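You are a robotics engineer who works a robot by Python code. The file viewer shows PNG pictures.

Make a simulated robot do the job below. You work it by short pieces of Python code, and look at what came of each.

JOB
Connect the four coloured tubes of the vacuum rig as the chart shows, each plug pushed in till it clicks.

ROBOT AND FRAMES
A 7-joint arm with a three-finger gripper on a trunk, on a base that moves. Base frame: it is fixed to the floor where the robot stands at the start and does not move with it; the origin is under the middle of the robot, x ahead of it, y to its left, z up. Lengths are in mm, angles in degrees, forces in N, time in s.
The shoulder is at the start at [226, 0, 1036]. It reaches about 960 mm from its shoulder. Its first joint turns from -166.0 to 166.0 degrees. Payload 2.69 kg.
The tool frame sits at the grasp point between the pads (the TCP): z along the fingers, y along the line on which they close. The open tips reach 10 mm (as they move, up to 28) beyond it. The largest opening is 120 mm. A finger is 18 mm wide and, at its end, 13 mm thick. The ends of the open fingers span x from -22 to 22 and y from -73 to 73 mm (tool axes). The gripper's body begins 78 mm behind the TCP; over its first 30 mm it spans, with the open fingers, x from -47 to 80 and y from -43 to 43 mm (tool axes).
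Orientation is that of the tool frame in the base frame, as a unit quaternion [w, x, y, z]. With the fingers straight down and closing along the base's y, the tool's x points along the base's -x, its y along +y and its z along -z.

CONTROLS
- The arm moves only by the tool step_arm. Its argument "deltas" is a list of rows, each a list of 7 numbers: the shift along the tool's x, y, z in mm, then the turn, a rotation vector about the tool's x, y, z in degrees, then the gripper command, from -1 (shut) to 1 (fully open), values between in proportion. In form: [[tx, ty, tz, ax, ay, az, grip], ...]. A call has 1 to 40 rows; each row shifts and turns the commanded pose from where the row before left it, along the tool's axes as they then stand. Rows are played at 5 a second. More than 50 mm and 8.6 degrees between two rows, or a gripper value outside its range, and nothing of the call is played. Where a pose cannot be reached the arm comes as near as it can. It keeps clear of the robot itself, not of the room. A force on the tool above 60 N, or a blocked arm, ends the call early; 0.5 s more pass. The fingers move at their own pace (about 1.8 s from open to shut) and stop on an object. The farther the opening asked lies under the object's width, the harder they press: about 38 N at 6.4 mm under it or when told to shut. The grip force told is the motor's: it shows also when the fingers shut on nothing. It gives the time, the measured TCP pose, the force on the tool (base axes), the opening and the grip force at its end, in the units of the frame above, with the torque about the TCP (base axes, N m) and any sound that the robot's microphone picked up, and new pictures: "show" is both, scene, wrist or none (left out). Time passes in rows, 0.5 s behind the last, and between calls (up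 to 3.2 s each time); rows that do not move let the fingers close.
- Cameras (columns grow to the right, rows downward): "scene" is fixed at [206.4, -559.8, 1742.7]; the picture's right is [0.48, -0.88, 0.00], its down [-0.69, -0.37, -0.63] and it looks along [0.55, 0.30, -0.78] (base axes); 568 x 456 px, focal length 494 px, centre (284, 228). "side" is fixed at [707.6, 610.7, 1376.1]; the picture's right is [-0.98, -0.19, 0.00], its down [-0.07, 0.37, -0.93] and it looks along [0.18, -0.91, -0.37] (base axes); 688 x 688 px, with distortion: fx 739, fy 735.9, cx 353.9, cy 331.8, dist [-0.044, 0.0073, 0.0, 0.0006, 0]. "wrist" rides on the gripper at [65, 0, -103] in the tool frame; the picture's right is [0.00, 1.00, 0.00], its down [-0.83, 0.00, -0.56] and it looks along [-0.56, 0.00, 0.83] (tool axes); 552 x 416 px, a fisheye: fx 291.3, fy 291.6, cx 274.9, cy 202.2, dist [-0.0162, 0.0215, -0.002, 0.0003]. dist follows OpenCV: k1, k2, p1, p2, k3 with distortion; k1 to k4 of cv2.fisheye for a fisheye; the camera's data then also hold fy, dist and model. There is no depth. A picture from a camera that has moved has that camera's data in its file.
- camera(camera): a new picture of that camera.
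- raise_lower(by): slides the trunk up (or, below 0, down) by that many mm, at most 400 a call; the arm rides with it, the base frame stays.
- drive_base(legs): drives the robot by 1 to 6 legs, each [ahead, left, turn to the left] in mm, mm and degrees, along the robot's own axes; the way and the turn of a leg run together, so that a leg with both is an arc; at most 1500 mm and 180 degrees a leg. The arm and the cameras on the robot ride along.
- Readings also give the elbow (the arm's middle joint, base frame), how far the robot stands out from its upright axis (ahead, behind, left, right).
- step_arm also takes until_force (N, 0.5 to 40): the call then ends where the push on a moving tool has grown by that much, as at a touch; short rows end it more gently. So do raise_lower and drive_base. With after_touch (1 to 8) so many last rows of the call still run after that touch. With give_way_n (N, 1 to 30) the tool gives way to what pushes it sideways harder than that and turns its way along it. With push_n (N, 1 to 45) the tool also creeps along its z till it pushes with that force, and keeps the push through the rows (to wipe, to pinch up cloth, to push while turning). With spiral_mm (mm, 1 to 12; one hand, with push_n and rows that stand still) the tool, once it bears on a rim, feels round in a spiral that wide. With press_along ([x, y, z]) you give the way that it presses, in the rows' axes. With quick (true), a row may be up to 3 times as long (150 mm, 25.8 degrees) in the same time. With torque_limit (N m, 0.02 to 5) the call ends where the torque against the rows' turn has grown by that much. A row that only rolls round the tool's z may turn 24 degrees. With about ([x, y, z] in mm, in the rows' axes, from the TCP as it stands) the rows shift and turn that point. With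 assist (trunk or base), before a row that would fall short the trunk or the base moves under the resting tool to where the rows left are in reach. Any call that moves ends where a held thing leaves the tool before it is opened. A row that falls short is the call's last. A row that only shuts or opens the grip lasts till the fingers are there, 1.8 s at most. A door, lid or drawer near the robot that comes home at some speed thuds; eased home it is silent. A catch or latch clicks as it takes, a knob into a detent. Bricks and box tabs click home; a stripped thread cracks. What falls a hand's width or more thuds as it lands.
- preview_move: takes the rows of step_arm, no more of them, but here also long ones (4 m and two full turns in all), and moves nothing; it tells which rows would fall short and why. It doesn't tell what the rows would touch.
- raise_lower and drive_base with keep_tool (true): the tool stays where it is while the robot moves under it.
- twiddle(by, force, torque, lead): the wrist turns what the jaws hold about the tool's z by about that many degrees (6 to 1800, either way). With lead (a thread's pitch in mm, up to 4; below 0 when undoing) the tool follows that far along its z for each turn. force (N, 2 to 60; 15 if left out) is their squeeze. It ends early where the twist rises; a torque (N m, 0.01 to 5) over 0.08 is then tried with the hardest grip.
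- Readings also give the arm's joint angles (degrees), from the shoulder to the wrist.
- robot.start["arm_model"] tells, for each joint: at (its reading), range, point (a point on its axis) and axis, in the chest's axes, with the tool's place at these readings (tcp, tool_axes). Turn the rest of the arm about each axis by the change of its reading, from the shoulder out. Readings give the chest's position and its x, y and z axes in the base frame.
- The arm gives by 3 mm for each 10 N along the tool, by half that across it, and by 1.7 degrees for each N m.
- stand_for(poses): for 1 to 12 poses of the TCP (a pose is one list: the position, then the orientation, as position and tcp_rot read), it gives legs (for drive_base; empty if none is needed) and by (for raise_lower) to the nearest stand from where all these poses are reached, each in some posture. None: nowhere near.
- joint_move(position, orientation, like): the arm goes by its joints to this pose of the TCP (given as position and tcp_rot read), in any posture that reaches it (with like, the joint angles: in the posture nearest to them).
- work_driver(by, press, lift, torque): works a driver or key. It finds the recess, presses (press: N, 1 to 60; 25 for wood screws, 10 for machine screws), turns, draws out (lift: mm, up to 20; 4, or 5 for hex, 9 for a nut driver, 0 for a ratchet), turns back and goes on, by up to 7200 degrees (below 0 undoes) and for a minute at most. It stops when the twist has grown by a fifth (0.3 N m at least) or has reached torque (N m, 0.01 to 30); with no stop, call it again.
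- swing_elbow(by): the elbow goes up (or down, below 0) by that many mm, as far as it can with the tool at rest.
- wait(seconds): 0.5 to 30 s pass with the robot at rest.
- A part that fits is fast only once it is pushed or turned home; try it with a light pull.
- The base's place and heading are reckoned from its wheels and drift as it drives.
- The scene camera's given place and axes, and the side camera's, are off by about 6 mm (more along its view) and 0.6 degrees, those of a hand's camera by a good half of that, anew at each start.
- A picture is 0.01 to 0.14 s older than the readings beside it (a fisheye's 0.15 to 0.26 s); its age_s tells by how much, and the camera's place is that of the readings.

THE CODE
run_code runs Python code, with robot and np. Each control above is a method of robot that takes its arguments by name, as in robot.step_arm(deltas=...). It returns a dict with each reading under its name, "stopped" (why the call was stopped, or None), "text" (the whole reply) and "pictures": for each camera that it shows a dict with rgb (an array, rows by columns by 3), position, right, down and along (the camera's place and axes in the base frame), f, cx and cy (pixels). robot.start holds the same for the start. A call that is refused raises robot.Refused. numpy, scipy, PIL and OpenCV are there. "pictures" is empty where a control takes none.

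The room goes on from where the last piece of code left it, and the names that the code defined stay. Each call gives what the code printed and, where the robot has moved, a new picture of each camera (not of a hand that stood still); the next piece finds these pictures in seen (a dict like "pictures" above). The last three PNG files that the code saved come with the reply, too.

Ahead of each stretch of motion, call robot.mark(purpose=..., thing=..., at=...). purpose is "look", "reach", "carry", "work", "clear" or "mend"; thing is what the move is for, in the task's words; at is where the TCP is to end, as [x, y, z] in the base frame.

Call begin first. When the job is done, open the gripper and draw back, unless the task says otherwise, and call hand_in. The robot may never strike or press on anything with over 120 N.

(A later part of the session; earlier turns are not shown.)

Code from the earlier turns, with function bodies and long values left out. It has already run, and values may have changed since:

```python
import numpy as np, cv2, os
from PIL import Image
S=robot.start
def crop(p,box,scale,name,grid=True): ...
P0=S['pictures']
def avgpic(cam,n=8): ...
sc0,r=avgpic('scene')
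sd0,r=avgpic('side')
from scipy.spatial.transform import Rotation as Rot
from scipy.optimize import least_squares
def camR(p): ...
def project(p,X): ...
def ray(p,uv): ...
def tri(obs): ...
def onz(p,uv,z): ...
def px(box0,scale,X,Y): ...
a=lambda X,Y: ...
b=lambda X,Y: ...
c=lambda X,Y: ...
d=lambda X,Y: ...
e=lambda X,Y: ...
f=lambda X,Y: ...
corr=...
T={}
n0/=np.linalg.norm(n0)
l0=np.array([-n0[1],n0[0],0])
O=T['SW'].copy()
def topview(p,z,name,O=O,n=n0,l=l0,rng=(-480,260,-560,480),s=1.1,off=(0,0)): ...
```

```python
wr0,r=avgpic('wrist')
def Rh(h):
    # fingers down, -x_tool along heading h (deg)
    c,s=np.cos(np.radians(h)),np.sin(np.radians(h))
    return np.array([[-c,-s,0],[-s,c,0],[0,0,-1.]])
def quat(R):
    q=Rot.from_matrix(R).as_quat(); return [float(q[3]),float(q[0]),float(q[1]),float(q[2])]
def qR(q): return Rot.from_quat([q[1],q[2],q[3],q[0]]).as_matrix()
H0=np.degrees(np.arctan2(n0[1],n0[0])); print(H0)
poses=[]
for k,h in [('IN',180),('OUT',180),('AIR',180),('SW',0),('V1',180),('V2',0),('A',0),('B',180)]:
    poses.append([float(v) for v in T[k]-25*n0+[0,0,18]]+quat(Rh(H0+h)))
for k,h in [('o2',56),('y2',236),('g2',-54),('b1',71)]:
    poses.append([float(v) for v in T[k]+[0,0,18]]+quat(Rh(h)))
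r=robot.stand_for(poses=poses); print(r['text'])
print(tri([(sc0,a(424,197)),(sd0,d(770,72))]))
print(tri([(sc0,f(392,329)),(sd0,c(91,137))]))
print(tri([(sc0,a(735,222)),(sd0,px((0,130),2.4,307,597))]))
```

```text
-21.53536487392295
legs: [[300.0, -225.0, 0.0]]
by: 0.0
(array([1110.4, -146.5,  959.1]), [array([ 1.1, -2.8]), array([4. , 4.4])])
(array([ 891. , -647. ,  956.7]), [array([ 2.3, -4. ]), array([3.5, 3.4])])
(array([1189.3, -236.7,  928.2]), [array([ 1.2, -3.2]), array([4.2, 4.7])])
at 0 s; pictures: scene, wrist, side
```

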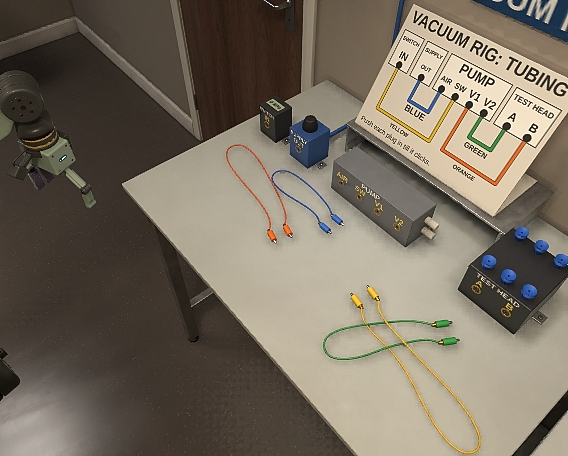

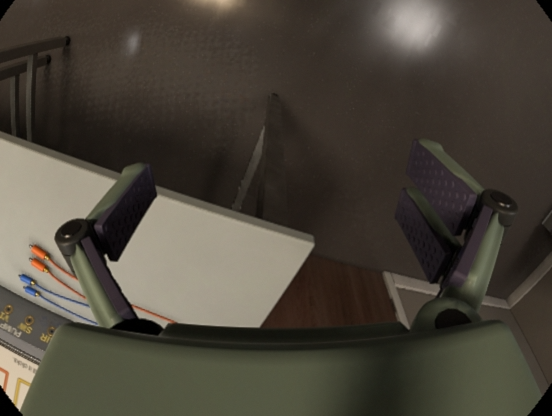

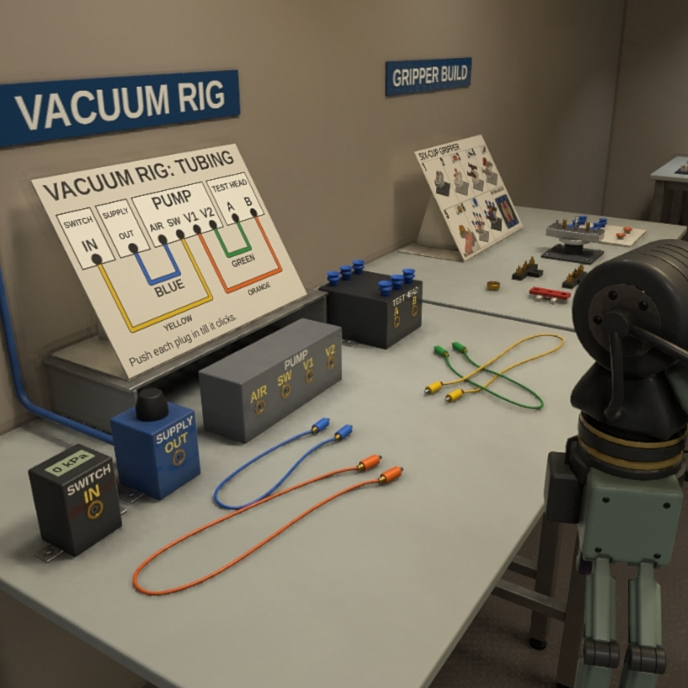

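```python
tgt=O+n0*(-772)+l0*(-30); th=np.radians(H0)
V=np.array([[np.sin(th)/th,-(1-np.cos(th))/th],[(1-np.cos(th))/th,np.sin(th)/th]])
st=np.linalg.solve(V,tgt[:2]-np.array([2,-1.5])); print(tgt,st)
endp=tgt+n0*609+l0*194; endp[2]=1000
robot.mark(purpose='reach',thing='green tube (stand at the vacuum rig)',at=[float(v) for v in endp])
r=robot.drive_base(legs=[[float(st[0]),float(st[1]),float(H0)]])
print(r['text'])
```

```text
[263.5 -82.5   0. ] [273.6 -30.9]
clock: 2.1
position: [889.6, -124.4, 999.0]
tcp_rot: [0.0, 0.187, 0.982, 0.0]
ft_force: [-0.5, 0.8, 0.2]
moment: [0.02, 0.01, -0.01]
opening: 119.7
grip_force: 0.1
joint angles: [-80.2, 96.1, 63.7, 109.2, 74.7, 112.4, 146.5]
elbow: [669.0, 124.1, 1089.9]
trunk travel left (down, up): [-613.0, 0.0]
robot x, y, heading: [248.6, -80.3, -21.6]
stands out: [662.0, 306.0, 411.0, 306.0]
chest position: [365.5, -124.2, 1036.7]
chest axes: [[0.9301, -0.3674, -0.0004], [0.3674, 0.9301, 0.0], [0.0004, -0.0002, 1.0]]
at 2 s; pictures: scene, wrist, side
```

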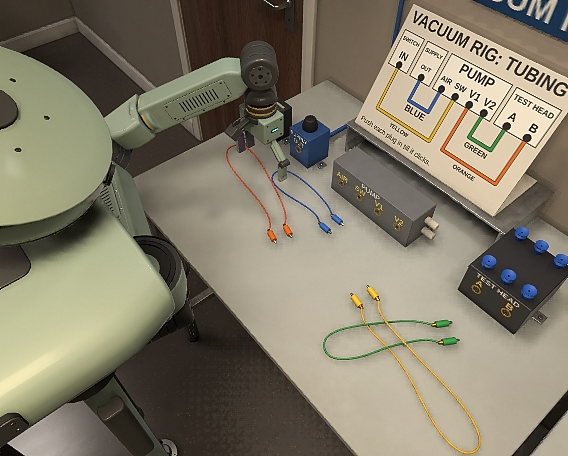

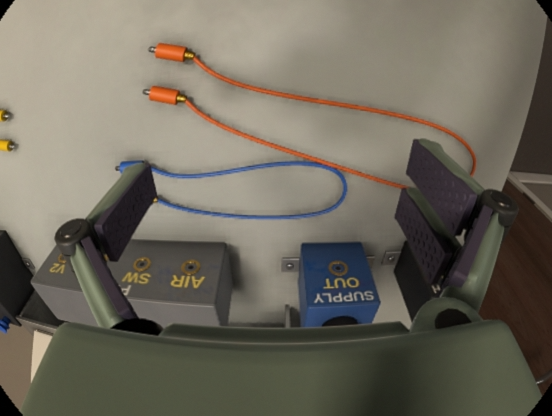

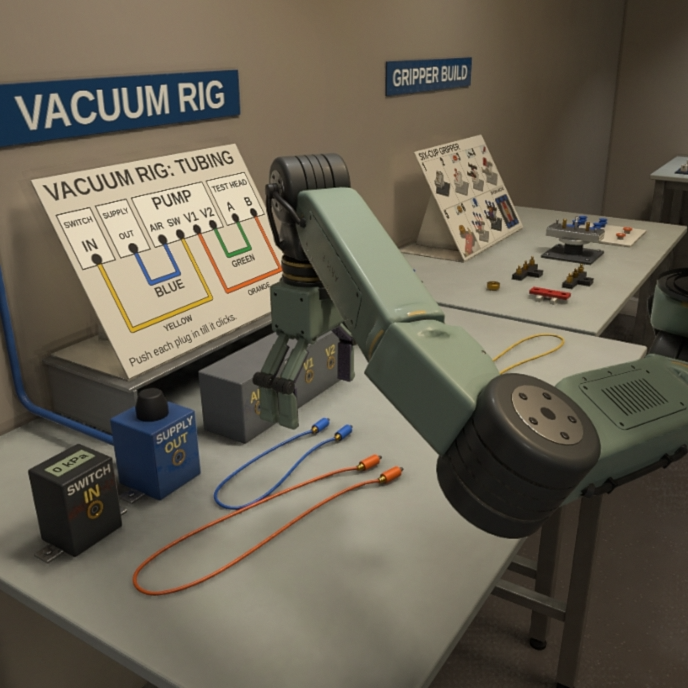

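```python
last=r
W=[]
def snap(n=6):
    p,r=avgpic('wrist',n); p['tcp']=np.array(last['position'],float); p['R']=qR(last['tcp_rot']); W.append(p); return p
w=snap()
print(r.keys()); print({k:v for k,v in w.items() if k!='rgb'})
print(robot.camera(camera='wrist').keys())
crop(w,(20,220,240,335),5,'a.png')
crop(w,(260,220,460,335),5,'b.png')
crop(w,(0,30,220,220),5,'c.png')
```

```text
dict_keys(['stopped', 'text', 'clock', 'position', 'tcp_rot', 'ft_force', 'moment', 'opening', 'grip_force', 'joint angles', 'elbow', 'trunk travel left (down, up)', 'robot x, y, heading', 'stands out', 'chest position', 'chest axes', 'pictures'])
{'position': array([ 828. , -100.9, 1104. ]), 'right': array([0.4, 0.9, 0. ]), 'down': array([ 0.8, -0.3,  0.6]), 'along': array([ 0.5, -0.2, -0.8]), 'f': 291.3, 'cx': 274.9, 'cy': 202.2, 'fy': 291.6, 'dist': array([-0.,  0., -0.,  0.]), 'model': 'fisheye', 'age_s': 0.229, 'tcp': array([ 889.6, -124.4,  999. ]), 'R': array([[-0.9,  0.4,  0. ],
       [ 0.4,  0.9,  0. ],
       [ 0. ,  0. , -1. ]])}
dict_keys(['stopped', 'text', 'taken', 'pictures'])
at 2 s; pictures: a.png, b.png, c.png
```

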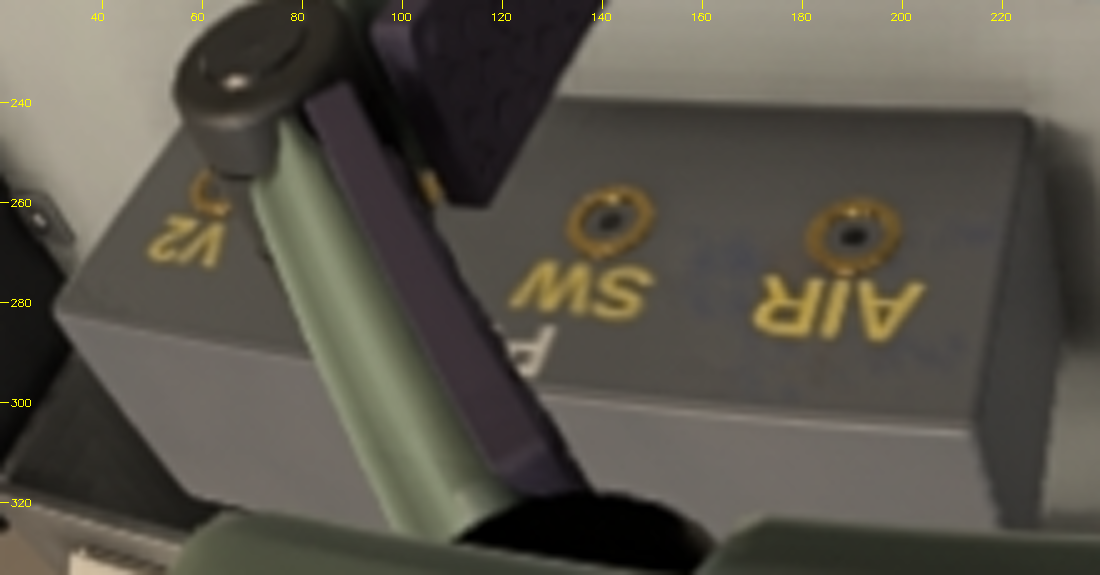

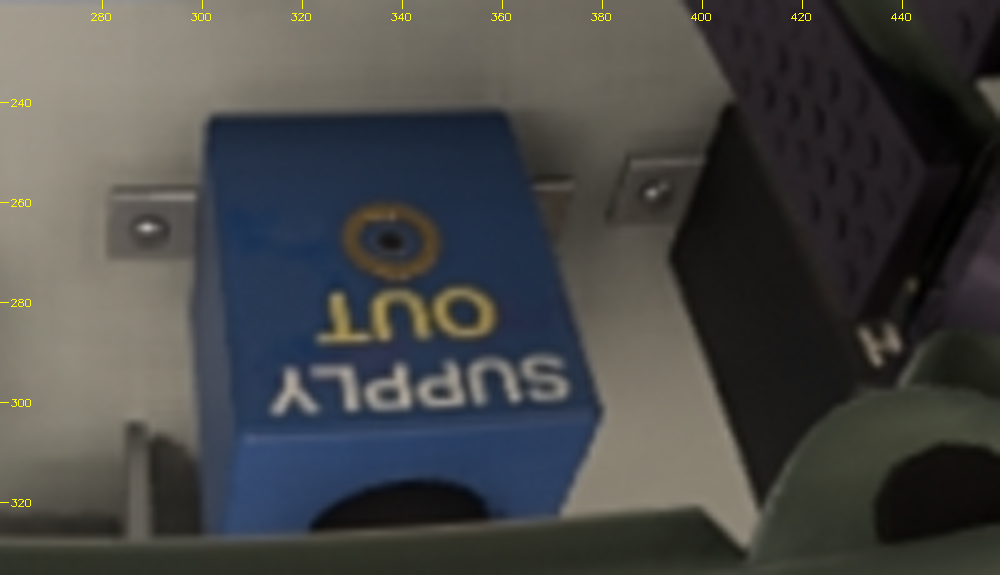

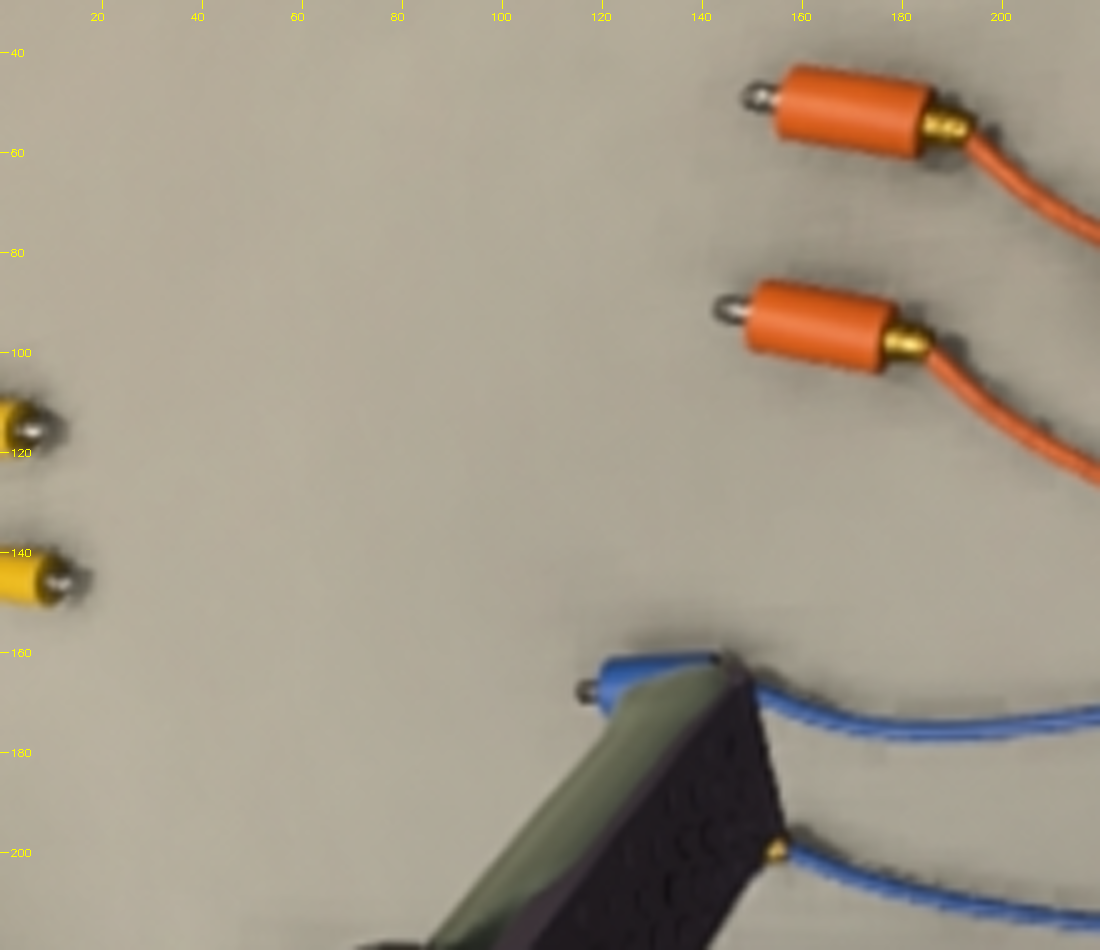

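```python
np.set_printoptions(precision=2,suppress=True,linewidth=160)
for p,rr in [(P0['wrist'],S),(W[0],last)]:
    R=qR(rr['tcp_rot']); print(R.T@(p['position']-np.array(rr['position'])), (R.T@camR(p)).round(4).tolist())
from scipy.ndimage import map_coordinates, gaussian_filter
from scipy.optimize import minimize
up=np.array([0,0,1.])
def samp(img,uv):
    return np.stack([map_coordinates(img[...,c].astype(float),[uv[:,1],uv[:,0]],order=3,mode='nearest') for c in range(img.shape[2])],1)
def onplane(p,uv,X0,n):
    d=ray(p,uv); return p['position']+d*((X0-p['position'])@n)/(d@n)
def fit_ring(p,uv0,X0,n=n0,show=None,R=11.0,sr=3.0):
    l=np.cross(up,n); C=onplane(p,uv0,X0,n)
    g=np.arange(-18,18.01,0.25); A_,B_=np.meshgrid(g,g)
    uv=project(p,C+np.outer(-A_.ravel(),l)+np.outer(-B_.ravel(),up))
    x0,y0=np.maximum(np.floor(uv.min(0)).astype(int)-4,0); x1,y1=np.ceil(uv.max(0)).astype(int)+5
    im=samp(p['rgb'][y0:y1,x0:x1],uv-[x0,y0]).reshape(len(g),len(g),3)
    F=np.clip(im[...,0]-im[...,2],None,None)*0.5+im.mean(2)*0.5
    F=gaussian_filter(F,1.5)
    rr=np.arange(0.5,R,0.5); tt=np.linspace(0,np.pi,24,endpoint=False); RR,TT=np.meshgrid(rr,tt); dx=(RR*np.cos(TT)).ravel(); dy=(RR*np.sin(TT)).ravel()
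    def cost(c):
        f1=map_coordinates(F,[(c[1]+dy+18)*4,(c[0]+dx+18)*4],order=1); f2=map_coordinates(F,[(c[1]-dy+18)*4,(c[0]-dx+18)*4],order=1)
        dd=f1-f2; return np.mean(np.log1p((dd/6)**2))
    best=min(((cost((x,y)),x,y) for x in np.arange(-sr,sr+.01,0.5) for y in np.arange(-sr,sr+.01,0.5)))
    c=minimize(cost,best[1:],method='Nelder-Mead',options=dict(xatol=0.01,initial_simplex=np.array(best[1:])+np.array([[0,0],[.3,0],[0,.3]]))).x
    if show is not None:
        v=np.clip(im,0,255).astype(np.uint8); v=cv2.resize(v,None,fx=1.5,fy=1.5); cc=(int(round((c[0]+18)*6*16)),int(round((c[1]+18)*6*16)))
        cv2.circle(v,cc,int(11*6*16),(255,0,0),1,cv2.LINE_AA,4); cv2.circle(v,cc,16,(0,255,0),1,cv2.LINE_AA,4); show.append(v)
    return project(p,C-c[0]*l-c[1]*up)
def tile(ims,name,nc=5):
    h=max(i.shape[0] for i in ims); w=max(i.shape[1] for i in ims); nr=-(-len(ims)//nc)
    o=np.zeros((nr*h,nc*w,3),np.uint8)
    for k,i in enumerate(ims): o[k//nc*h:k//nc*h+i.shape[0],k%nc*w:k%nc*w+i.shape[1]]=i
    Image.fromarray(o).save(name)
SOCK=['IN','OUT','AIR','SW','V1','V2','A','B']
OBS={}  # (view,name)->(uv,sigma)
VIEW={'sc':sc0,'sd':sd0,'w0':W[0]}
sh=[]
for k,(u,v) in corr.items():
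    if k in SOCK:
        u2=fit_ring(sc0,u,T[k],show=sh); v2=fit_ring(sd0,v,T[k],show=sh); print(k,u2-u,v2-v)
        OBS['sc',k]=(u2,0.25); OBS['sd',k]=(v2,0.2)
    elif '_' in k:
        OBS['sc',k]=(u,0.6); OBS['sd',k]=(v,0.6)
wa=lambda X,Y:px((20,220),5,X,Y); wb=lambda X,Y:px((260,220),5,X,Y); wc=lambda X,Y:px((0,30),5,X,Y)
for k,u in [('SW',wa(610,220)),('AIR',wa(854,235)),('OUT',wb(391,241))]:
    u2=fit_ring(W[0],u,T[k],show=sh); print(k,u2-u,project(W[0],T[k])-u2); OBS['w0',k]=(u2,0.2)
for k,u in [('pump_bl',wa(1031,113)),('pump_tl',wa(972,431)),('pump_tr',wa(54,310)),('sup_br',wb(207,115)),('sup_bl',wb(504,110)),('sup_tr',wb(243,438)),('sup_tl',wb(603,410)),('sw_br',wb(724,105))]:
    OBS['w0',k]=(u,0.7); print(k,project(W[0],T[k])-u)
tile(sh,'a.png')
```

```text
[  65.21   -1.29 -103.67] [[0.0033, -0.8303, -0.5573], [1.0, 0.0045, -0.0008], [0.0031, -0.5573, 0.8303]]
[  65.93   -0.78 -105.  ] [[0.0047, -0.8321, -0.5547], [1.0, 0.0034, 0.0033], [-0.0009, -0.5547, 0.8321]]
IN [-0.31 -0.29] [ 0.12 -0.19]
OUT [-0.08  0.35] [ 0.21 -0.09]
AIR [-0.78  0.18] [-0.02 -0.  ]
SW [-0.02 -0.03] [ 0.16 -0.09]
V1 [ 0.1  -0.05] [-0.09  0.06]
V2 [0.17 0.06] [-0.14  0.01]
A [0.   0.27] [ 0.19 -0.51]
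B [-0.18  0.1 ] [ 0.34 -0.51]
SW [-0.04  0.32] [-0.76  1.25]
AIR [0.07 0.41] [-3.42  1.11]
OUT [ 0.11 -0.12] [-11.02   1.48]
pump_bl [-5.22  2.36]
pump_tl [-5.12 -1.73]
pump_tr [2.77 0.91]
sup_br [-8.15  2.02]
sup_bl [-11.31   2.09]
sup_tr [-10.12  -1.17]
sup_tl [-14.02   0.83]
sw_br [-12.07   1.74]
at 2 s; pictures: a.png
```

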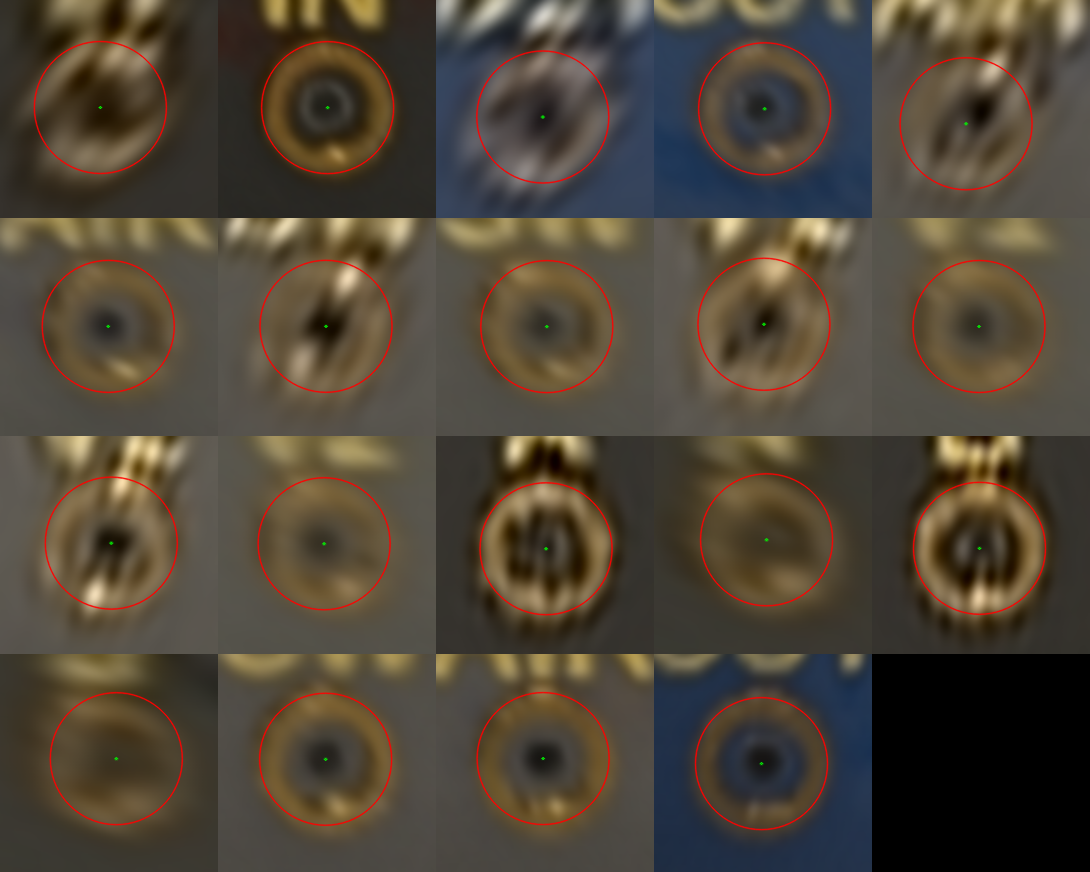

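```python
print(P0['wrist']['along'].tolist(),W[0]['along'].tolist(),W[0]['right'].tolist())
OBS['sc','AIR']=(corr['AIR'][0],0.4)
OBS['sd','A']=(OBS['sd','A'][0],0.35);OBS['sd','B']=(OBS['sd','B'][0],0.35)
def feat(rgb,col):
    r,g,b=[rgb[...,i].astype(float) for i in range(3)]; s=r+g+b+60
    return {'o':(r-g)/s,'b':(b-r)/s,'g':(g-r)/s,'y':(r+g-2*b)/s}[col]
def axis(h,pt=0):
    h=np.radians(h); pt=np.radians(pt); return np.array([np.cos(h)*np.cos(pt),np.sin(h)*np.cos(pt),np.sin(pt)])
def cyl(p,C,ax,s0,s1,r,N=40):
    u=np.cross(ax,up); u/=np.linalg.norm(u); v=np.cross(ax,u); t=np.linspace(0,2*np.pi,N,endpoint=False)
    ring=r*(np.outer(np.cos(t),u)+np.outer(np.sin(t),v))
    uv=project(p,np.vstack([C+ax*s0+ring,C+ax*s1+ring]))
    from scipy.spatial import ConvexHull
    return uv[ConvexHull(uv).vertices]
def sdist(poly,Q):
    e=np.roll(poly,-1,0)-poly; nn=np.stack([e[:,1],-e[:,0]],1); nn/=np.linalg.norm(nn,axis=1)[:,None]+1e-12
    return (Q@nn.T-(poly*nn).sum(1)).max(1)
PL=dict(r=8.0,L=28.0,nose=9.0,rn=3.0,barb=10.0,rb=3.5)
def drawplug(p,C,ax,box,scale,im=None):
    x0,y0,x1,y1=box
    if im is None: im=cv2.resize(np.ascontiguousarray(p['rgb'][y0:y1,x0:x1]),None,fx=scale,fy=scale,interpolation=cv2.INTER_CUBIC)
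    L=PL['L']/2
    for s0,s1,r in [(-L,L,PL['r']),(L,L+PL['nose'],PL['rn']),(-L-PL['barb'],-L,PL['rb'])]:
        q=(cyl(p,C,ax,s0,s1,r)-[x0,y0]+0.5)*scale-0.5
        cv2.polylines(im,[np.round(q*16).astype(np.int32)],True,(255,255,255),1,cv2.LINE_AA,4)
    return im
def fit_plug(p,col,C0,h0,show=None,free_size=True,pitch=0.,excl=None):
    from scipy.special import erf
    C0=np.array(C0,float); C=C0.copy(); h=h0; r_=PL['r']; L_=PL['L']
    Ff=feat(p['rgb'],col); Hh,Ww=Ff.shape
    for it,bl in enumerate([3.0,1.2,0.0]):
        poly=cyl(p,C,axis(h,pitch),-L_/2,L_/2,r_); m=int(4+2*bl)
        x0,y0=np.maximum(np.floor(poly.min(0)).astype(int)-m,0); x1,y1=np.minimum(np.ceil(poly.max(0)).astype(int)+m+1,[Ww,Hh])
        F=(gaussian_filter(Ff,bl) if bl else Ff)[y0:y1,x0:x1].ravel(); xx,yy=np.meshgrid(np.arange(x0,x1),np.arange(y0,y1)); Q=np.stack([xx.ravel(),yy.ravel()],1).astype(float)
        keep=sdist(poly,Q)<m
        if excl is not None: keep&=~excl[y0:y1,x0:x1].ravel()
        if bl==0: keep&=~((sdist(cyl(p,C,axis(h,pitch),-L_/2-14,-L_/2+0.5,4.2),Q)<0.5))
        F=F[keep]; Q=Q[keep]; sg=np.hypot(bl,0.9)
        def res(x):
            rr,LL=(x[3],x[4]) if (free_size and bl<2) else (r_,L_)
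            al=0.5-0.5*erf(sdist(cyl(p,C0+[x[0],x[1],0],axis(x[2],pitch),-LL/2,LL/2,rr),Q)/sg/1.414)
            A=np.stack([al,1-al],1); k=np.linalg.lstsq(A,F,rcond=None)[0]
            return np.r_[(A@k-F)/0.03,(x[3]-PL['r'])*0.3,(x[4]-PL['L'])*0.3,(x[2]-h0)*0.02]
        x=least_squares(res,[C[0]-C0[0],C[1]-C0[1],h,r_,L_],diff_step=None,loss='soft_l1').x
        C=C0+[x[0],x[1],0]; h=x[2]
    if show is not None:
        cc=project(p,C); hw=int(max(np.ptp(poly,axis=0))*0.95)+4; x0=int(np.clip(cc[0]-hw,0,Ww-2*hw)); y0=int(np.clip(cc[1]-hw,0,Hh-2*hw))
        show.append(drawplug(p,C,axis(h,pitch),(x0,y0,x0+2*hw,y0+2*hw),show_px/(2*hw)))
    return C,h,x[3],x[4]
show_px=280
HD={'b1':-109,'b2':-110,'o1':-124,'o2':-125,'y1':57,'y2':57,'g1':-54,'g2':-54}
sh=[]
for k in HD:
    for vn,i in (('sc',0),('sd',1)):
        p=VIEW[vn]; C,h,r_,L_=fit_plug(p,k[0],onz(p,corr[k][i],T[k][2]),HD[k],sh)
        OBS[vn,k]=(project(p,C),0.3); print(k,vn,project(p,C)-corr[k][i],round(h,1),round(r_,1),round(L_,1))
for k,u in [('o1',wc(821,326)),('o2',wc(853,111))]:
    p=W[0]; C,h,r_,L_=fit_plug(p,k[0],onz(p,u,T[k][2]),HD[k],sh); OBS['w0',k]=(project(p,C),0.3); print(k,C,T[k],h,r_,L_)
tile(sh,'a.png',5)
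```

```text
[0.5556, 0.0009, -0.8314] [0.5171, -0.2007, -0.8321] [0.3632, 0.9317, 0.0008]
b1 sc [-0.26 -0.27] -112.1 6.6 20.9
b1 sd [-0.15  0.75] -110.2 6.6 19.5
b2 sc [-0.32 -0.17] -112.2 6.6 21.1
b2 sd [-0.26  0.7 ] -110.3 6.6 19.8
o1 sc [-0.28  0.4 ] -127.3 6.8 22.6
o1 sd [-0.1   0.53] -125.2 6.9 23.9
o2 sc [-0.08  0.25] -127.7 6.7 21.8
o2 sd [-0.91  0.67] -124.8 6.9 24.0
y1 sc [0.47 0.65] 56.8 6.9 24.0
y1 sd [0.24 0.28] 59.0 6.7 19.0
y2 sc [0.37 0.6 ] 56.8 6.9 24.1
y2 sd [0.51 0.2 ] 58.3 6.8 18.9
g1 sc [-0.15  0.13] -52.8 6.5 22.9
g1 sd [0.08 0.83] -52.9 5.8 18.4
g2 sc [-0.37 -0.02] -52.7 6.6 22.1
g2 sd [0.28 0.97] -53.7 5.9 19.5
o1 [ 839.24 -215.75  845.6 ] [ 845.99 -225.16  845.6 ] -126.83584818825004 7.062721297369826 25.567517875615636
o2 [ 806.3  -190.92  846.42] [ 812.91 -201.25  846.42] -126.84981604846928 7.00135231917998 25.29455262534118
at 2 s; pictures: a.png
```

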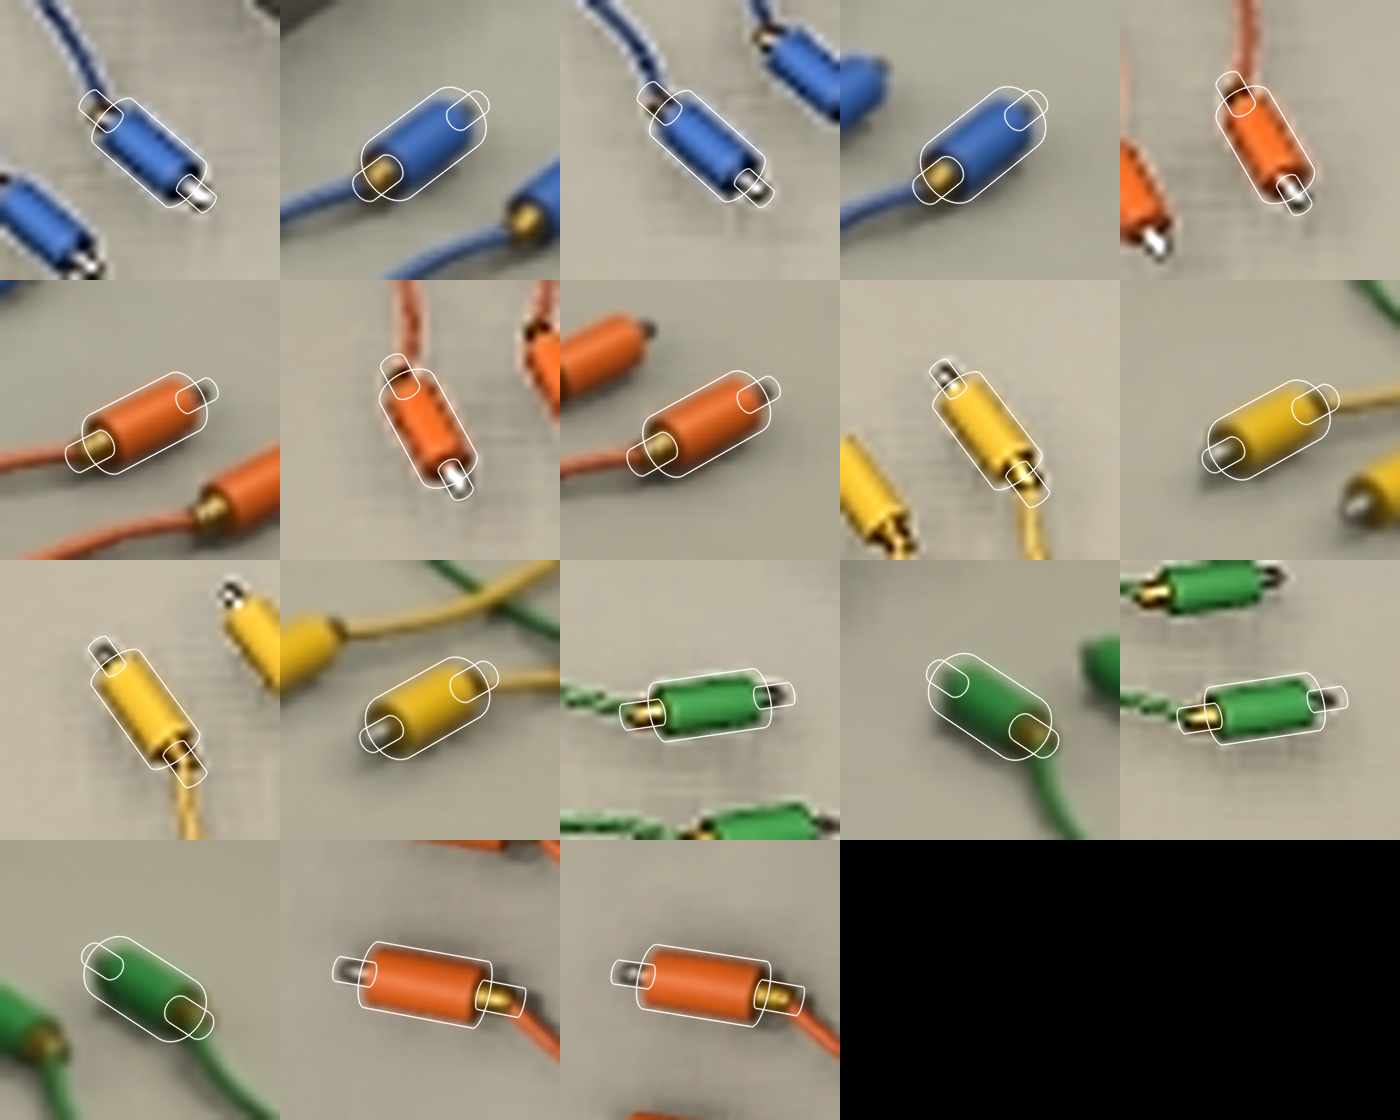

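```python
PL.update(r=7.1,L=26.0,nose=9.5,rn=2.6,barb=10.0,rb=3.5)
def adj(p,x):
    # x: shift (camera axes) and turn (deg, camera axes)
    R=camR(p); R2=R@Rot.from_rotvec(np.radians(x[3:6])).as_matrix(); q=dict(p)
    q['position']=np.array(p['position'])+R@x[:3]; q['right'],q['down'],q['along']=R2.T; return q
def world(p,x):
    Rz=Rot.from_euler('z',x[2],degrees=True).as_matrix(); c=np.array([250,-80,0.]); q=dict(p)
    q['position']=Rz@(p['position']-c)+c+[x[0],x[1],0]
    for k in('right','down','along'): q[k]=Rz@p[k]
    return q
CAL=dict(sc=np.zeros(6),sd=np.zeros(6),w=np.zeros(6),drift=np.zeros(3),pose={})
PT={k:v.copy() for k,v in T.items()}
FLAT=set(HD)
def cal(p,kind='w',C=None,vn=None):
    C=C or CAL
    if kind=='w':
        q=adj(p,C['w'])
        return adj(q,C['pose'][vn]) if vn in C['pose'] else q
    return world(adj(p,C[kind]),C['drift'])
def BA(verbose=True,spos=0.4,srot=0.12):
    names=sorted({k for v,k in OBS}); wv=sorted({v for v,k in OBS if v[0]=='w'})
    byv={v:[k for vv,k in OBS if vv==v] for v in ['sc','sd']+wv}
    ix={k:i for i,k in enumerate(names)}
    def unpack(x):
        C=dict(sc=x[0:6],sd=x[6:12],w=x[12:18],drift=x[18:21],pose={v:x[21+6*i:27+6*i] for i,v in enumerate(wv)})
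        o=21+6*len(wv); return C,x[o:o+4],x[o+4:].reshape(-1,3)
    def res(x,split=False):
        C,g,Xs=unpack(x); out=[]; det={}
        for v,ks in byv.items():
            p=cal(VIEW[v],'w' if v[0]=='w' else v,C,v)
            uv=np.atleast_2d(project(p,Xs[[ix[k] for k in ks]])); dd=uv-np.array([OBS[v,k][0] for k in ks])
            out.append((dd/np.array([OBS[v,k][1] for k in ks])[:,None]).ravel()); det[v]=dict(zip(ks,dd))
        if split: return det
        for k in('sc','sd'): out.append(C[k]/[5,5,10,.5,.5,.5])
        out.append(C['w']/[2.5,2.5,3.5,.3,.3,.3]); out.append(C['drift']/[8,8,.4])
        for v in wv: out.append(C['pose'][v]/([spos]*3+[srot]*3))
        X=lambda k:Xs[ix[k]]
        out.append([(X(k)[2]-g[0])/0.3 for k in SOCK])
        out.append([(X(k)[2]-g[1])/0.4 for k in names if k in FLAT])
        out.append([(X(k)[2]-g[2])/0.7 for k in names if k.endswith(('_bl','_br'))])
        nn=axis(g[3]); out.append([(X(k)-X('SW'))@nn/0.5 for k in SOCK])
        return np.concatenate([np.ravel(o) for o in out])
    x0=np.r_[CAL['sc'],CAL['sd'],CAL['w'],CAL['drift'],np.zeros(6*len(wv)),[880,845,837,H0],np.ravel([PT[k] for k in names])]
    s=least_squares(res,x0,loss='soft_l1',x_scale='jac',max_nfev=60)
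    C,g,Xs=unpack(s.x); CAL.update(C)
    for k in names: PT[k]=Xs[ix[k]].copy()
    cov=np.linalg.inv(s.jac.T@s.jac); sd=np.sqrt(np.diag(cov)); Cs,gs,Ss=unpack(sd)
    if verbose:
        print('cost',s.cost,len(s.fun)-len(s.x)); print({k:v for k,v in C.items()}); print('w sd',Cs['w']); print('z sock,plug,table,heading',g,gs)
        for k in names:
            if '_' not in k: print(k,PT[k],Ss[ix[k]],'n,l',np.array([(PT[k]-PT['SW'])@axis(g[3]),(PT[k]-PT['SW'])@axis(g[3]+90)]))
        for v,dv in res(s.x,True).items(): print(v,'rms',np.sqrt(np.mean(np.square(list(dv.values())))).round(2),{k:d_.round(1).tolist() for k,d_ in dv.items() if np.linalg.norm(d_)>2.2*OBS[v,k][1]})
    return g
G=BA()
```

```text
cost 11.73713323339637 87
{'sc': array([-0.59,  0.09, -1.01,  0.68, -0.51, -0.19]), 'sd': array([ 0.44, -0.27,  1.31, -0.13,  0.38, -0.  ]), 'w': array([ 0.09,  0.12,  0.31, -0.01, -0.01,  0.02]), 'drift': array([-2.2 , -0.18,  0.03]), 'pose': {'w0': array([ 0.,  0.,  0., -0., -0.,  0.])}}
w sd [2.43 2.38 3.06 0.27 0.22 0.23]
z sock,plug,table,heading [892.11 855.93 848.86 -21.36] [3.65 3.76 3.94 0.29]
A [ 861.71 -633.67  892.17] [3.89 5.25 3.66] n,l [  -0.1  -332.98]
AIR [1005.11 -268.07  892.04] [3.49 3.16 3.66] n,l [ 0.28 59.74]
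B [ 836.32 -698.46  892.22] [4.07 5.74 3.67] n,l [  -0.15 -402.57]
IN [1109.63    0.39  892.1 ] [4.   3.11 3.67] n,l [ -0.16 347.82]
OUT [1062.59 -119.97  892.18] [3.68 2.9  3.65] n,l [ -0.13 218.59]
SW [ 983.09 -323.6   892.06] [3.46 3.39 3.65] n,l [0. 0.]
V1 [ 961.53 -379.01  892.05] [3.48 3.64 3.65] n,l [  0.11 -59.46]
V2 [ 939.81 -434.63  892.09] [3.52 3.93 3.65] n,l [   0.14 -119.17]
b1 [ 923.95 -297.61  856.06] [3.29 3.26 3.78] n,l [-64.54   2.66]
b2 [ 887.57 -283.49  856.11] [3.18 3.16 3.77] n,l [-103.56    2.56]
g1 [ 778.03 -598.74  855.8 ] [3.83 5.03 3.79] n,l [ -90.75 -330.93]
g2 [ 747.17 -623.11  855.63] [3.88 5.2  3.8 ] n,l [-110.62 -364.87]
o1 [ 839.05 -211.14  855.85] [3.03 2.82 3.76] n,l [-175.1    52.26]
o2 [ 807.43 -187.54  855.95] [3.02 2.73 3.75] n,l [-213.15   62.73]
y1 [ 775.77 -449.81  855.9 ] [3.37 4.   3.77] n,l [-147.1  -193.06]
y2 [ 741.69 -427.82  856.08] [3.35 3.87 3.76] n,l [-186.85 -184.99]
sc rms 0.16 {}
sd rms 0.16 {}
w0 rms 0.19 {}
at 2 s; pictures: none, as the robot has not moved
```

```python
from scipy.interpolate import PchipInterpolator, CubicSpline
def gv(wd): return float(np.clip(wd/60.-1,-1,1))
def head(R): return float(np.degrees(np.arctan2(-R[1,0],-R[0,0])))
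MOUNT=np.array([65.4,-1.0,-104.2])
CMD=dict(p=np.array([889.2,-124.3,999.6]),R=Rh(-21.6),g=1.0,h=-21.6)
def plan(way,grip=None,vmax=38.,wmax=8.0,ramp=2.5,gdone=0.7,start=None):
    # way: list of (pos,heading); fingers straight down; returns rows and poses
    s0=start or CMD
    Pw=np.array([np.r_[s0['p'],s0['h']]]+[np.r_[p,h] for p,h in way])
    seg=np.maximum(np.linalg.norm(np.diff(Pw[:,:3],axis=0),axis=1)/vmax,np.abs(np.diff(Pw[:,3]))/wmax); seg=np.maximum(seg,1e-3)
    t=np.r_[0,np.cumsum(seg)]; sp=PchipInterpolator(t,Pw)
    tt=np.linspace(0,t[-1],400); Q=sp(tt)
    ds=np.maximum(np.linalg.norm(np.diff(Q[:,:3],axis=0),axis=1)/vmax,np.abs(np.diff(Q[:,3]))/wmax)+1e-9; s=np.r_[0,np.cumsum(ds)]
    N=1
    while True:
        k=np.arange(N)+0.5; v=np.minimum(1,np.minimum(k,N-k)/ramp)
        if v.sum()>=s[-1]: break
        N+=1
    ss=np.cumsum(v)/v.sum()*s[-1]; Qs=sp(np.interp(ss,s,tt))
    rows=[]; p=s0['p']; R=s0['R']; g1=s0['g'] if grip is None else grip
    for i,q in enumerate(Qs):
        R2=Rh(q[3]); g=g1 if gdone==0 else s0['g']+(g1-s0['g'])*min(1,(i+1)/(N*gdone))
        rows.append([float(x) for x in np.r_[R.T@(q[:3]-p),np.degrees(Rot.from_matrix(R.T@R2).as_rotvec()),g]]); p=q[:3]; R=R2
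    return rows,dict(p=p.copy(),R=R,g=g1,h=float(Qs[-1,3]))
LOG=[]
def brief(r):
    R=qR(r['tcp_rot']); print('stopped:',r['stopped'],'| t',r['clock'],'pos',r['position'],'head %.2f'%head(R),'tilt',np.degrees(R[:2,2]).round(2),'F',r['ft_force'],'M',r['moment'],'open',r['opening'],'grip',r['grip_force'],'q',r['joint angles'],'elbow',r['elbow'],'chest',r['chest position'])
    ex={k:v for k,v in r.items() if k not in S and k!='pictures'}
    if ex: print(ex)
def go(way,grip=None,**kw):
    global last
    pk={k:kw.pop(k) for k in list(kw) if k in('vmax','wmax','ramp','gdone')}
    rows,end=plan(way,grip,**pk)
    r=robot.step_arm(deltas=rows,**kw); last=r; CMD.update(end); brief(r); print('rows',len(rows),'reading-cmd',np.array(r['position'])-end['p'])
    if r['stopped']: print(r['text'])
    return r
ZT=848.0
def grasp_pose(C,h,back=23.5):
    return np.array(C)+axis(h)*(PL['L']/2-back)
hb=-111.5
gp=grasp_pose(PT['b1'],hb); hov=gp.copy(); hov[2]=ZT+28+42
rows,end=plan([(np.r_[(CMD['p'][:2]*0.35+hov[:2]*0.65),975],-21.6+0.65*(hb+180+21.6)),(hov,hb+180)],gv(30))
print(len(rows),hov); print(robot.preview_move(deltas=rows)['text'])
```

```text
14 [ 927.8  -287.84  918.  ]
every row is in reach
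at 2 s; pictures: scene, wrist, side
```

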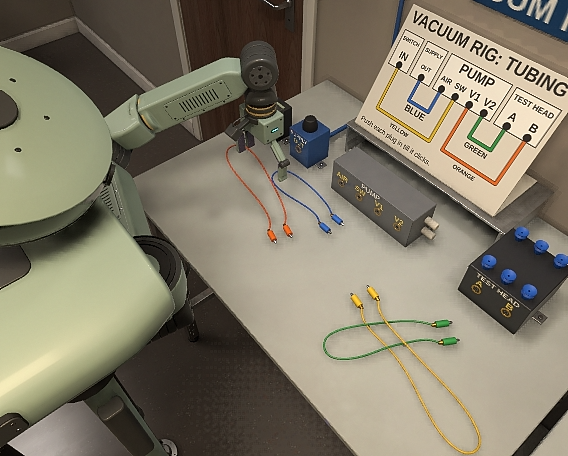

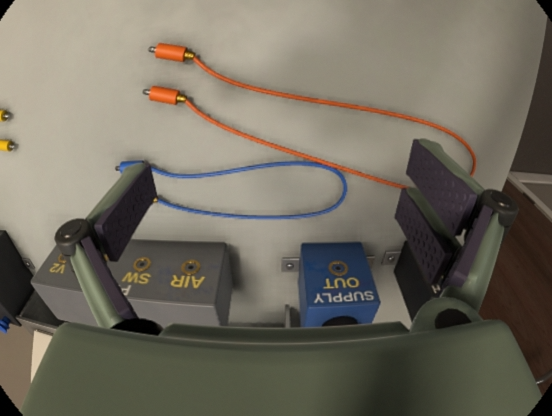

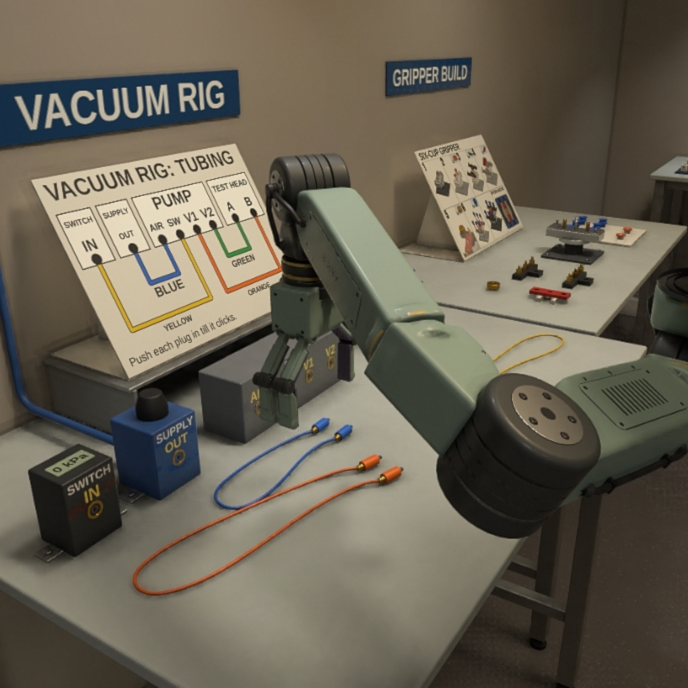

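```python
robot.mark(purpose='reach',thing='blue tube, first plug',at=[float(v) for v in gp[:2]]+[ZT+29.5])
r=go([(np.r_[(CMD['p'][:2]*0.35+hov[:2]*0.65),968],-21.6+0.65*(hb+180+21.6)),(hov,hb+180)],gv(30),gdone=0.55)
w=snap(); VIEW['w1']=w
print(w['position']-w['R']@MOUNT, CMD['p'])
crop(w,(0,0,552,416),2.2,'a.png')
```

```text
stopped: None | t 5.4 pos [928.6, -287.5, 919.0] head 68.40 tilt [-0.35 -0.1 ] F [0.5, 1.2, -0.4] M [0.05, -0.02, 0.0] open 29.5 grip 0.1 q [-60.6, 110.0, 88.2, 103.7, 69.9, 87.1, 47.1] elbow [745.5, 25.0, 1160.6] chest [366.9, -125.5, 1036.8]
{"joints allow a turn about the tool's z of": [130.0, -220.0]}
rows 14 reading-cmd [0.8  0.34 1.  ]
[ 927.21 -287.    917.06] [ 927.8  -287.84  918.  ]
at 5 s; pictures: scene, wrist, side, a.png
```

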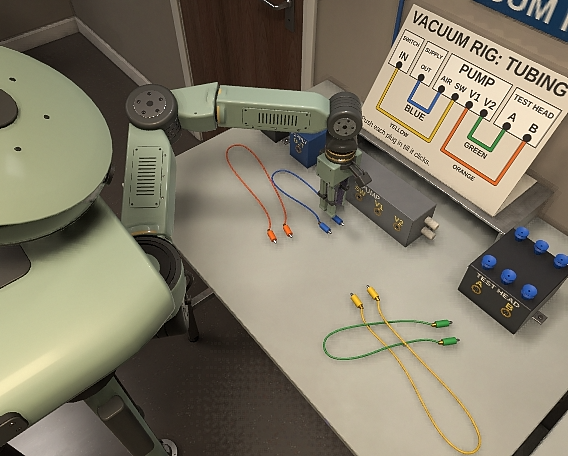

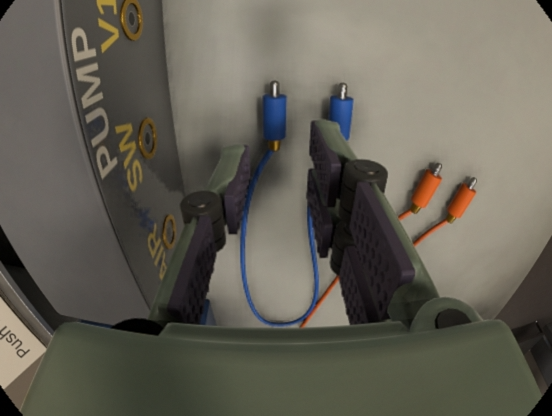

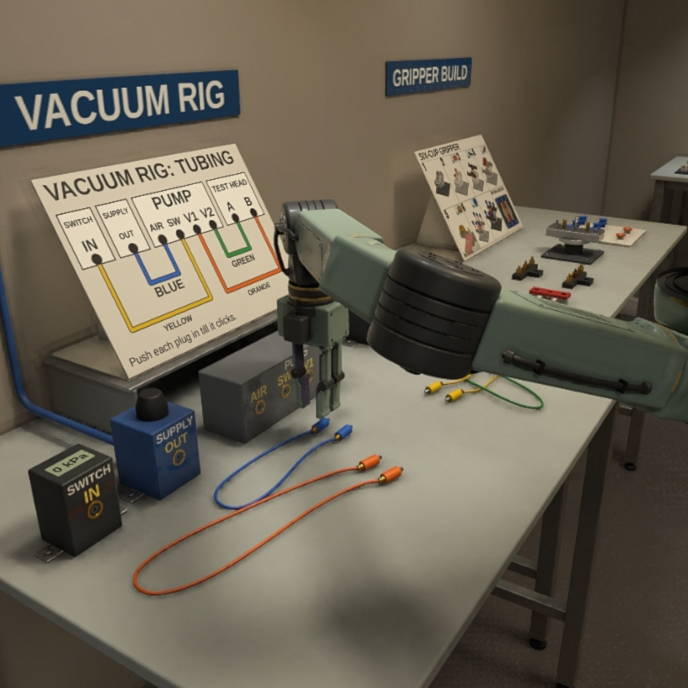

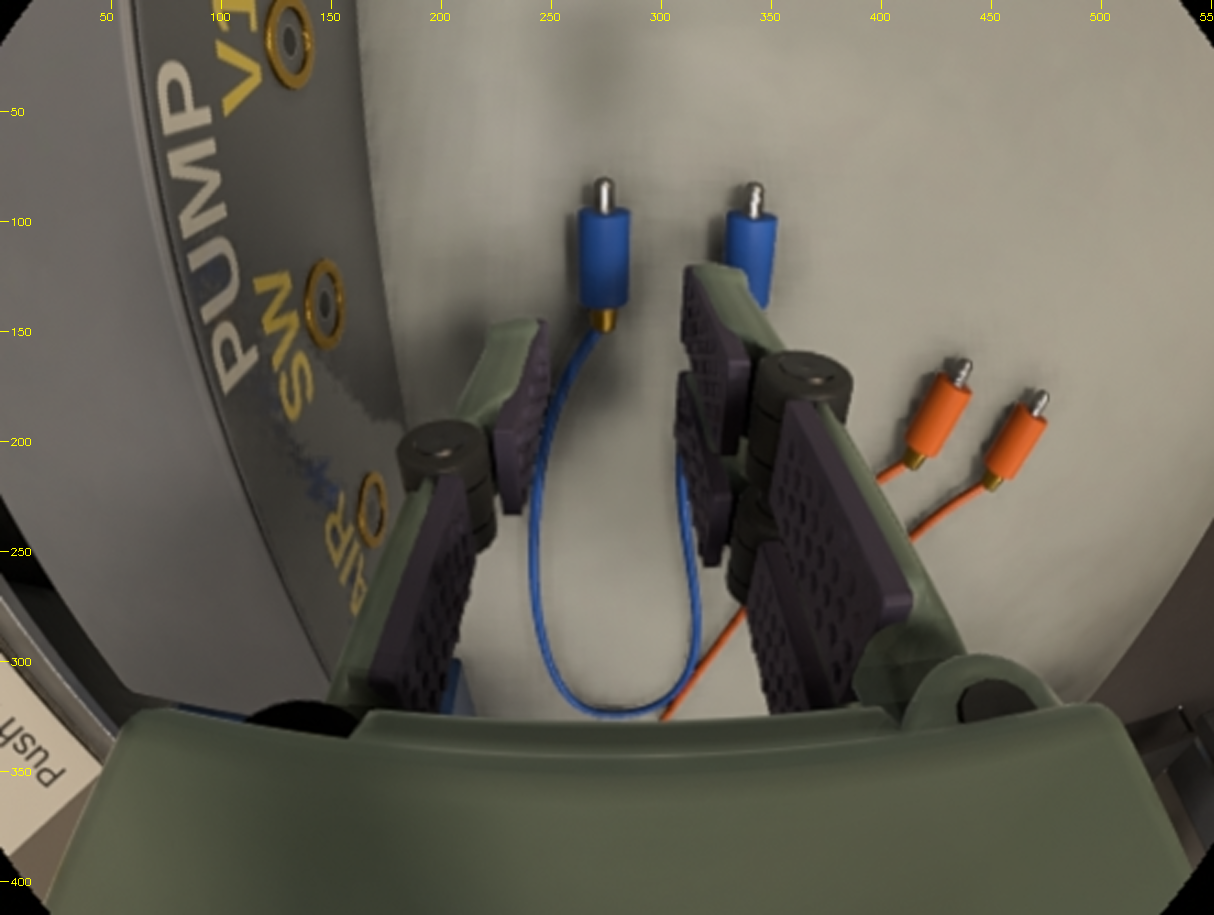

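```python
def add_view(vn,socks=(),plugs=(),show=None,excl=None,sig=0.25):
    p=cal(VIEW[vn])
    for k in socks:
        u0=project(p,PT[k]); u=fit_ring(p,u0,PT[k],show=show,sr=4); OBS[vn,k]=(u,sig*1.3); print(k,u,u-u0)
    for k in plugs:
        C,h,r_,L_=fit_plug(p,k[0],PT[k],HD[k],show,excl=excl); OBS[vn,k]=(project(p,C),sig*1.5); print(k,C,C-PT[k],'h %.1f r %.2f L %.2f'%(h,r_,L_)); HD[k]=h
sh=[]; HD.update(b1=-111.5,b2=-111.5,o1=-126.8,o2=-126.8)
add_view('w1',['V1','SW','AIR'],['b1','o1','o2'],sh)
tile(sh,'a.png',3)
G=BA()
crop(W[1],(200,65,380,270),6,'b.png')
crop(W[1],(100,0,190,170),7,'c.png')
```

```text
V1 [132.03  18.11] [ 1.71 -7.9 ]
SW [147.65 138.28] [ 0.75 -5.71]
AIR [170.06 231.47] [ 2.03 -3.82]
b1 [ 922.81 -300.57  856.06] [-1.14 -2.96  0.  ] h -111.9 r 6.50 L 23.52
o1 [ 837.01 -215.2   855.85] [-2.04 -4.06  0.  ] h -127.0 r 6.64 L 24.03
o2 [ 805.47 -191.85  855.95] [-1.96 -4.31  0.  ] h -127.5 r 6.69 L 23.89
cost 17.180596211566336 99
{'sc': array([-0.04,  1.38, -2.96,  0.76, -0.43, -0.27]), 'sd': array([ 0.19,  0.88,  0.49, -0.04,  0.31,  0.13]), 'w': array([-1.85,  0.8 ,  0.33, -0.02, -0.04,  0.11]), 'drift': array([-4.58, -1.3 ,  0.02]), 'pose': {'w0': array([-0.02, -0.03,  0.02,  0.02, -0.  , -0.06]), 'w1': array([-0.02,  0.05, -0.02, -0.03, -0.01,  0.09])}}
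w sd [1.17 1.92 2.38 0.23 0.2  0.23]
z sock,plug,table,heading [892.   855.15 848.57 -21.34] [3.04 3.04 3.21 0.28]
A [ 861.38 -637.36  892.04] [2.25 3.03 3.06] n,l [  -0.1  -334.06]
AIR [1004.82 -270.34  892.02] [0.81 0.92 3.03] n,l [-0.08 59.99]
B [ 835.93 -702.35  892.1 ] [2.58 3.47 3.06] n,l [  -0.15 -403.85]
IN [1109.79   -1.53  891.98] [1.54 1.44 3.06] n,l [ -0.14 348.57]
OUT [1062.68 -122.22  892.06] [1.04 0.82 3.05] n,l [ -0.1  219.01]
SW [ 983.06 -326.25  891.98] [0.91 1.13 3.04] n,l [0. 0.]
V1 [ 961.21 -382.2   891.85] [1.09 1.43 3.06] n,l [  0.01 -60.07]
V2 [ 939.65 -437.73  891.95] [1.33 1.79 3.05] n,l [   0.14 -119.63]
b1 [ 924.84 -300.32  855.36] [0.93 1.04 3.07] n,l [-63.66   2.96]
b2 [ 887.38 -286.3   855.41] [1.05 1.21 3.07] n,l [-103.66    2.38]
g1 [ 777.6  -602.48  855.08] [2.4  2.98 3.07] n,l [ -90.82 -332.07]
g2 [ 746.67 -626.88  854.9 ] [2.53 3.15 3.08] n,l [-110.76 -366.05]
o1 [ 838.72 -213.76  855.01] [1.11 0.93 3.03] n,l [-175.38   52.23]
o2 [ 806.95 -190.03  855.08] [1.25 1.01 3.03] n,l [-213.6    62.78]
y1 [ 775.31 -453.04  855.14] [1.82 2.12 3.06] n,l [-147.36 -193.71]
y2 [ 741.12 -430.95  855.28] [1.89 2.09 3.05] n,l [-187.24 -185.58]
sc rms 0.17 {}
sd rms 0.19 {'b1': [-0.8, 0.2]}
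w0 rms 0.2 {}
w1 rms 0.18 {}
at 5 s; pictures: a.png, b.png, c.png
```

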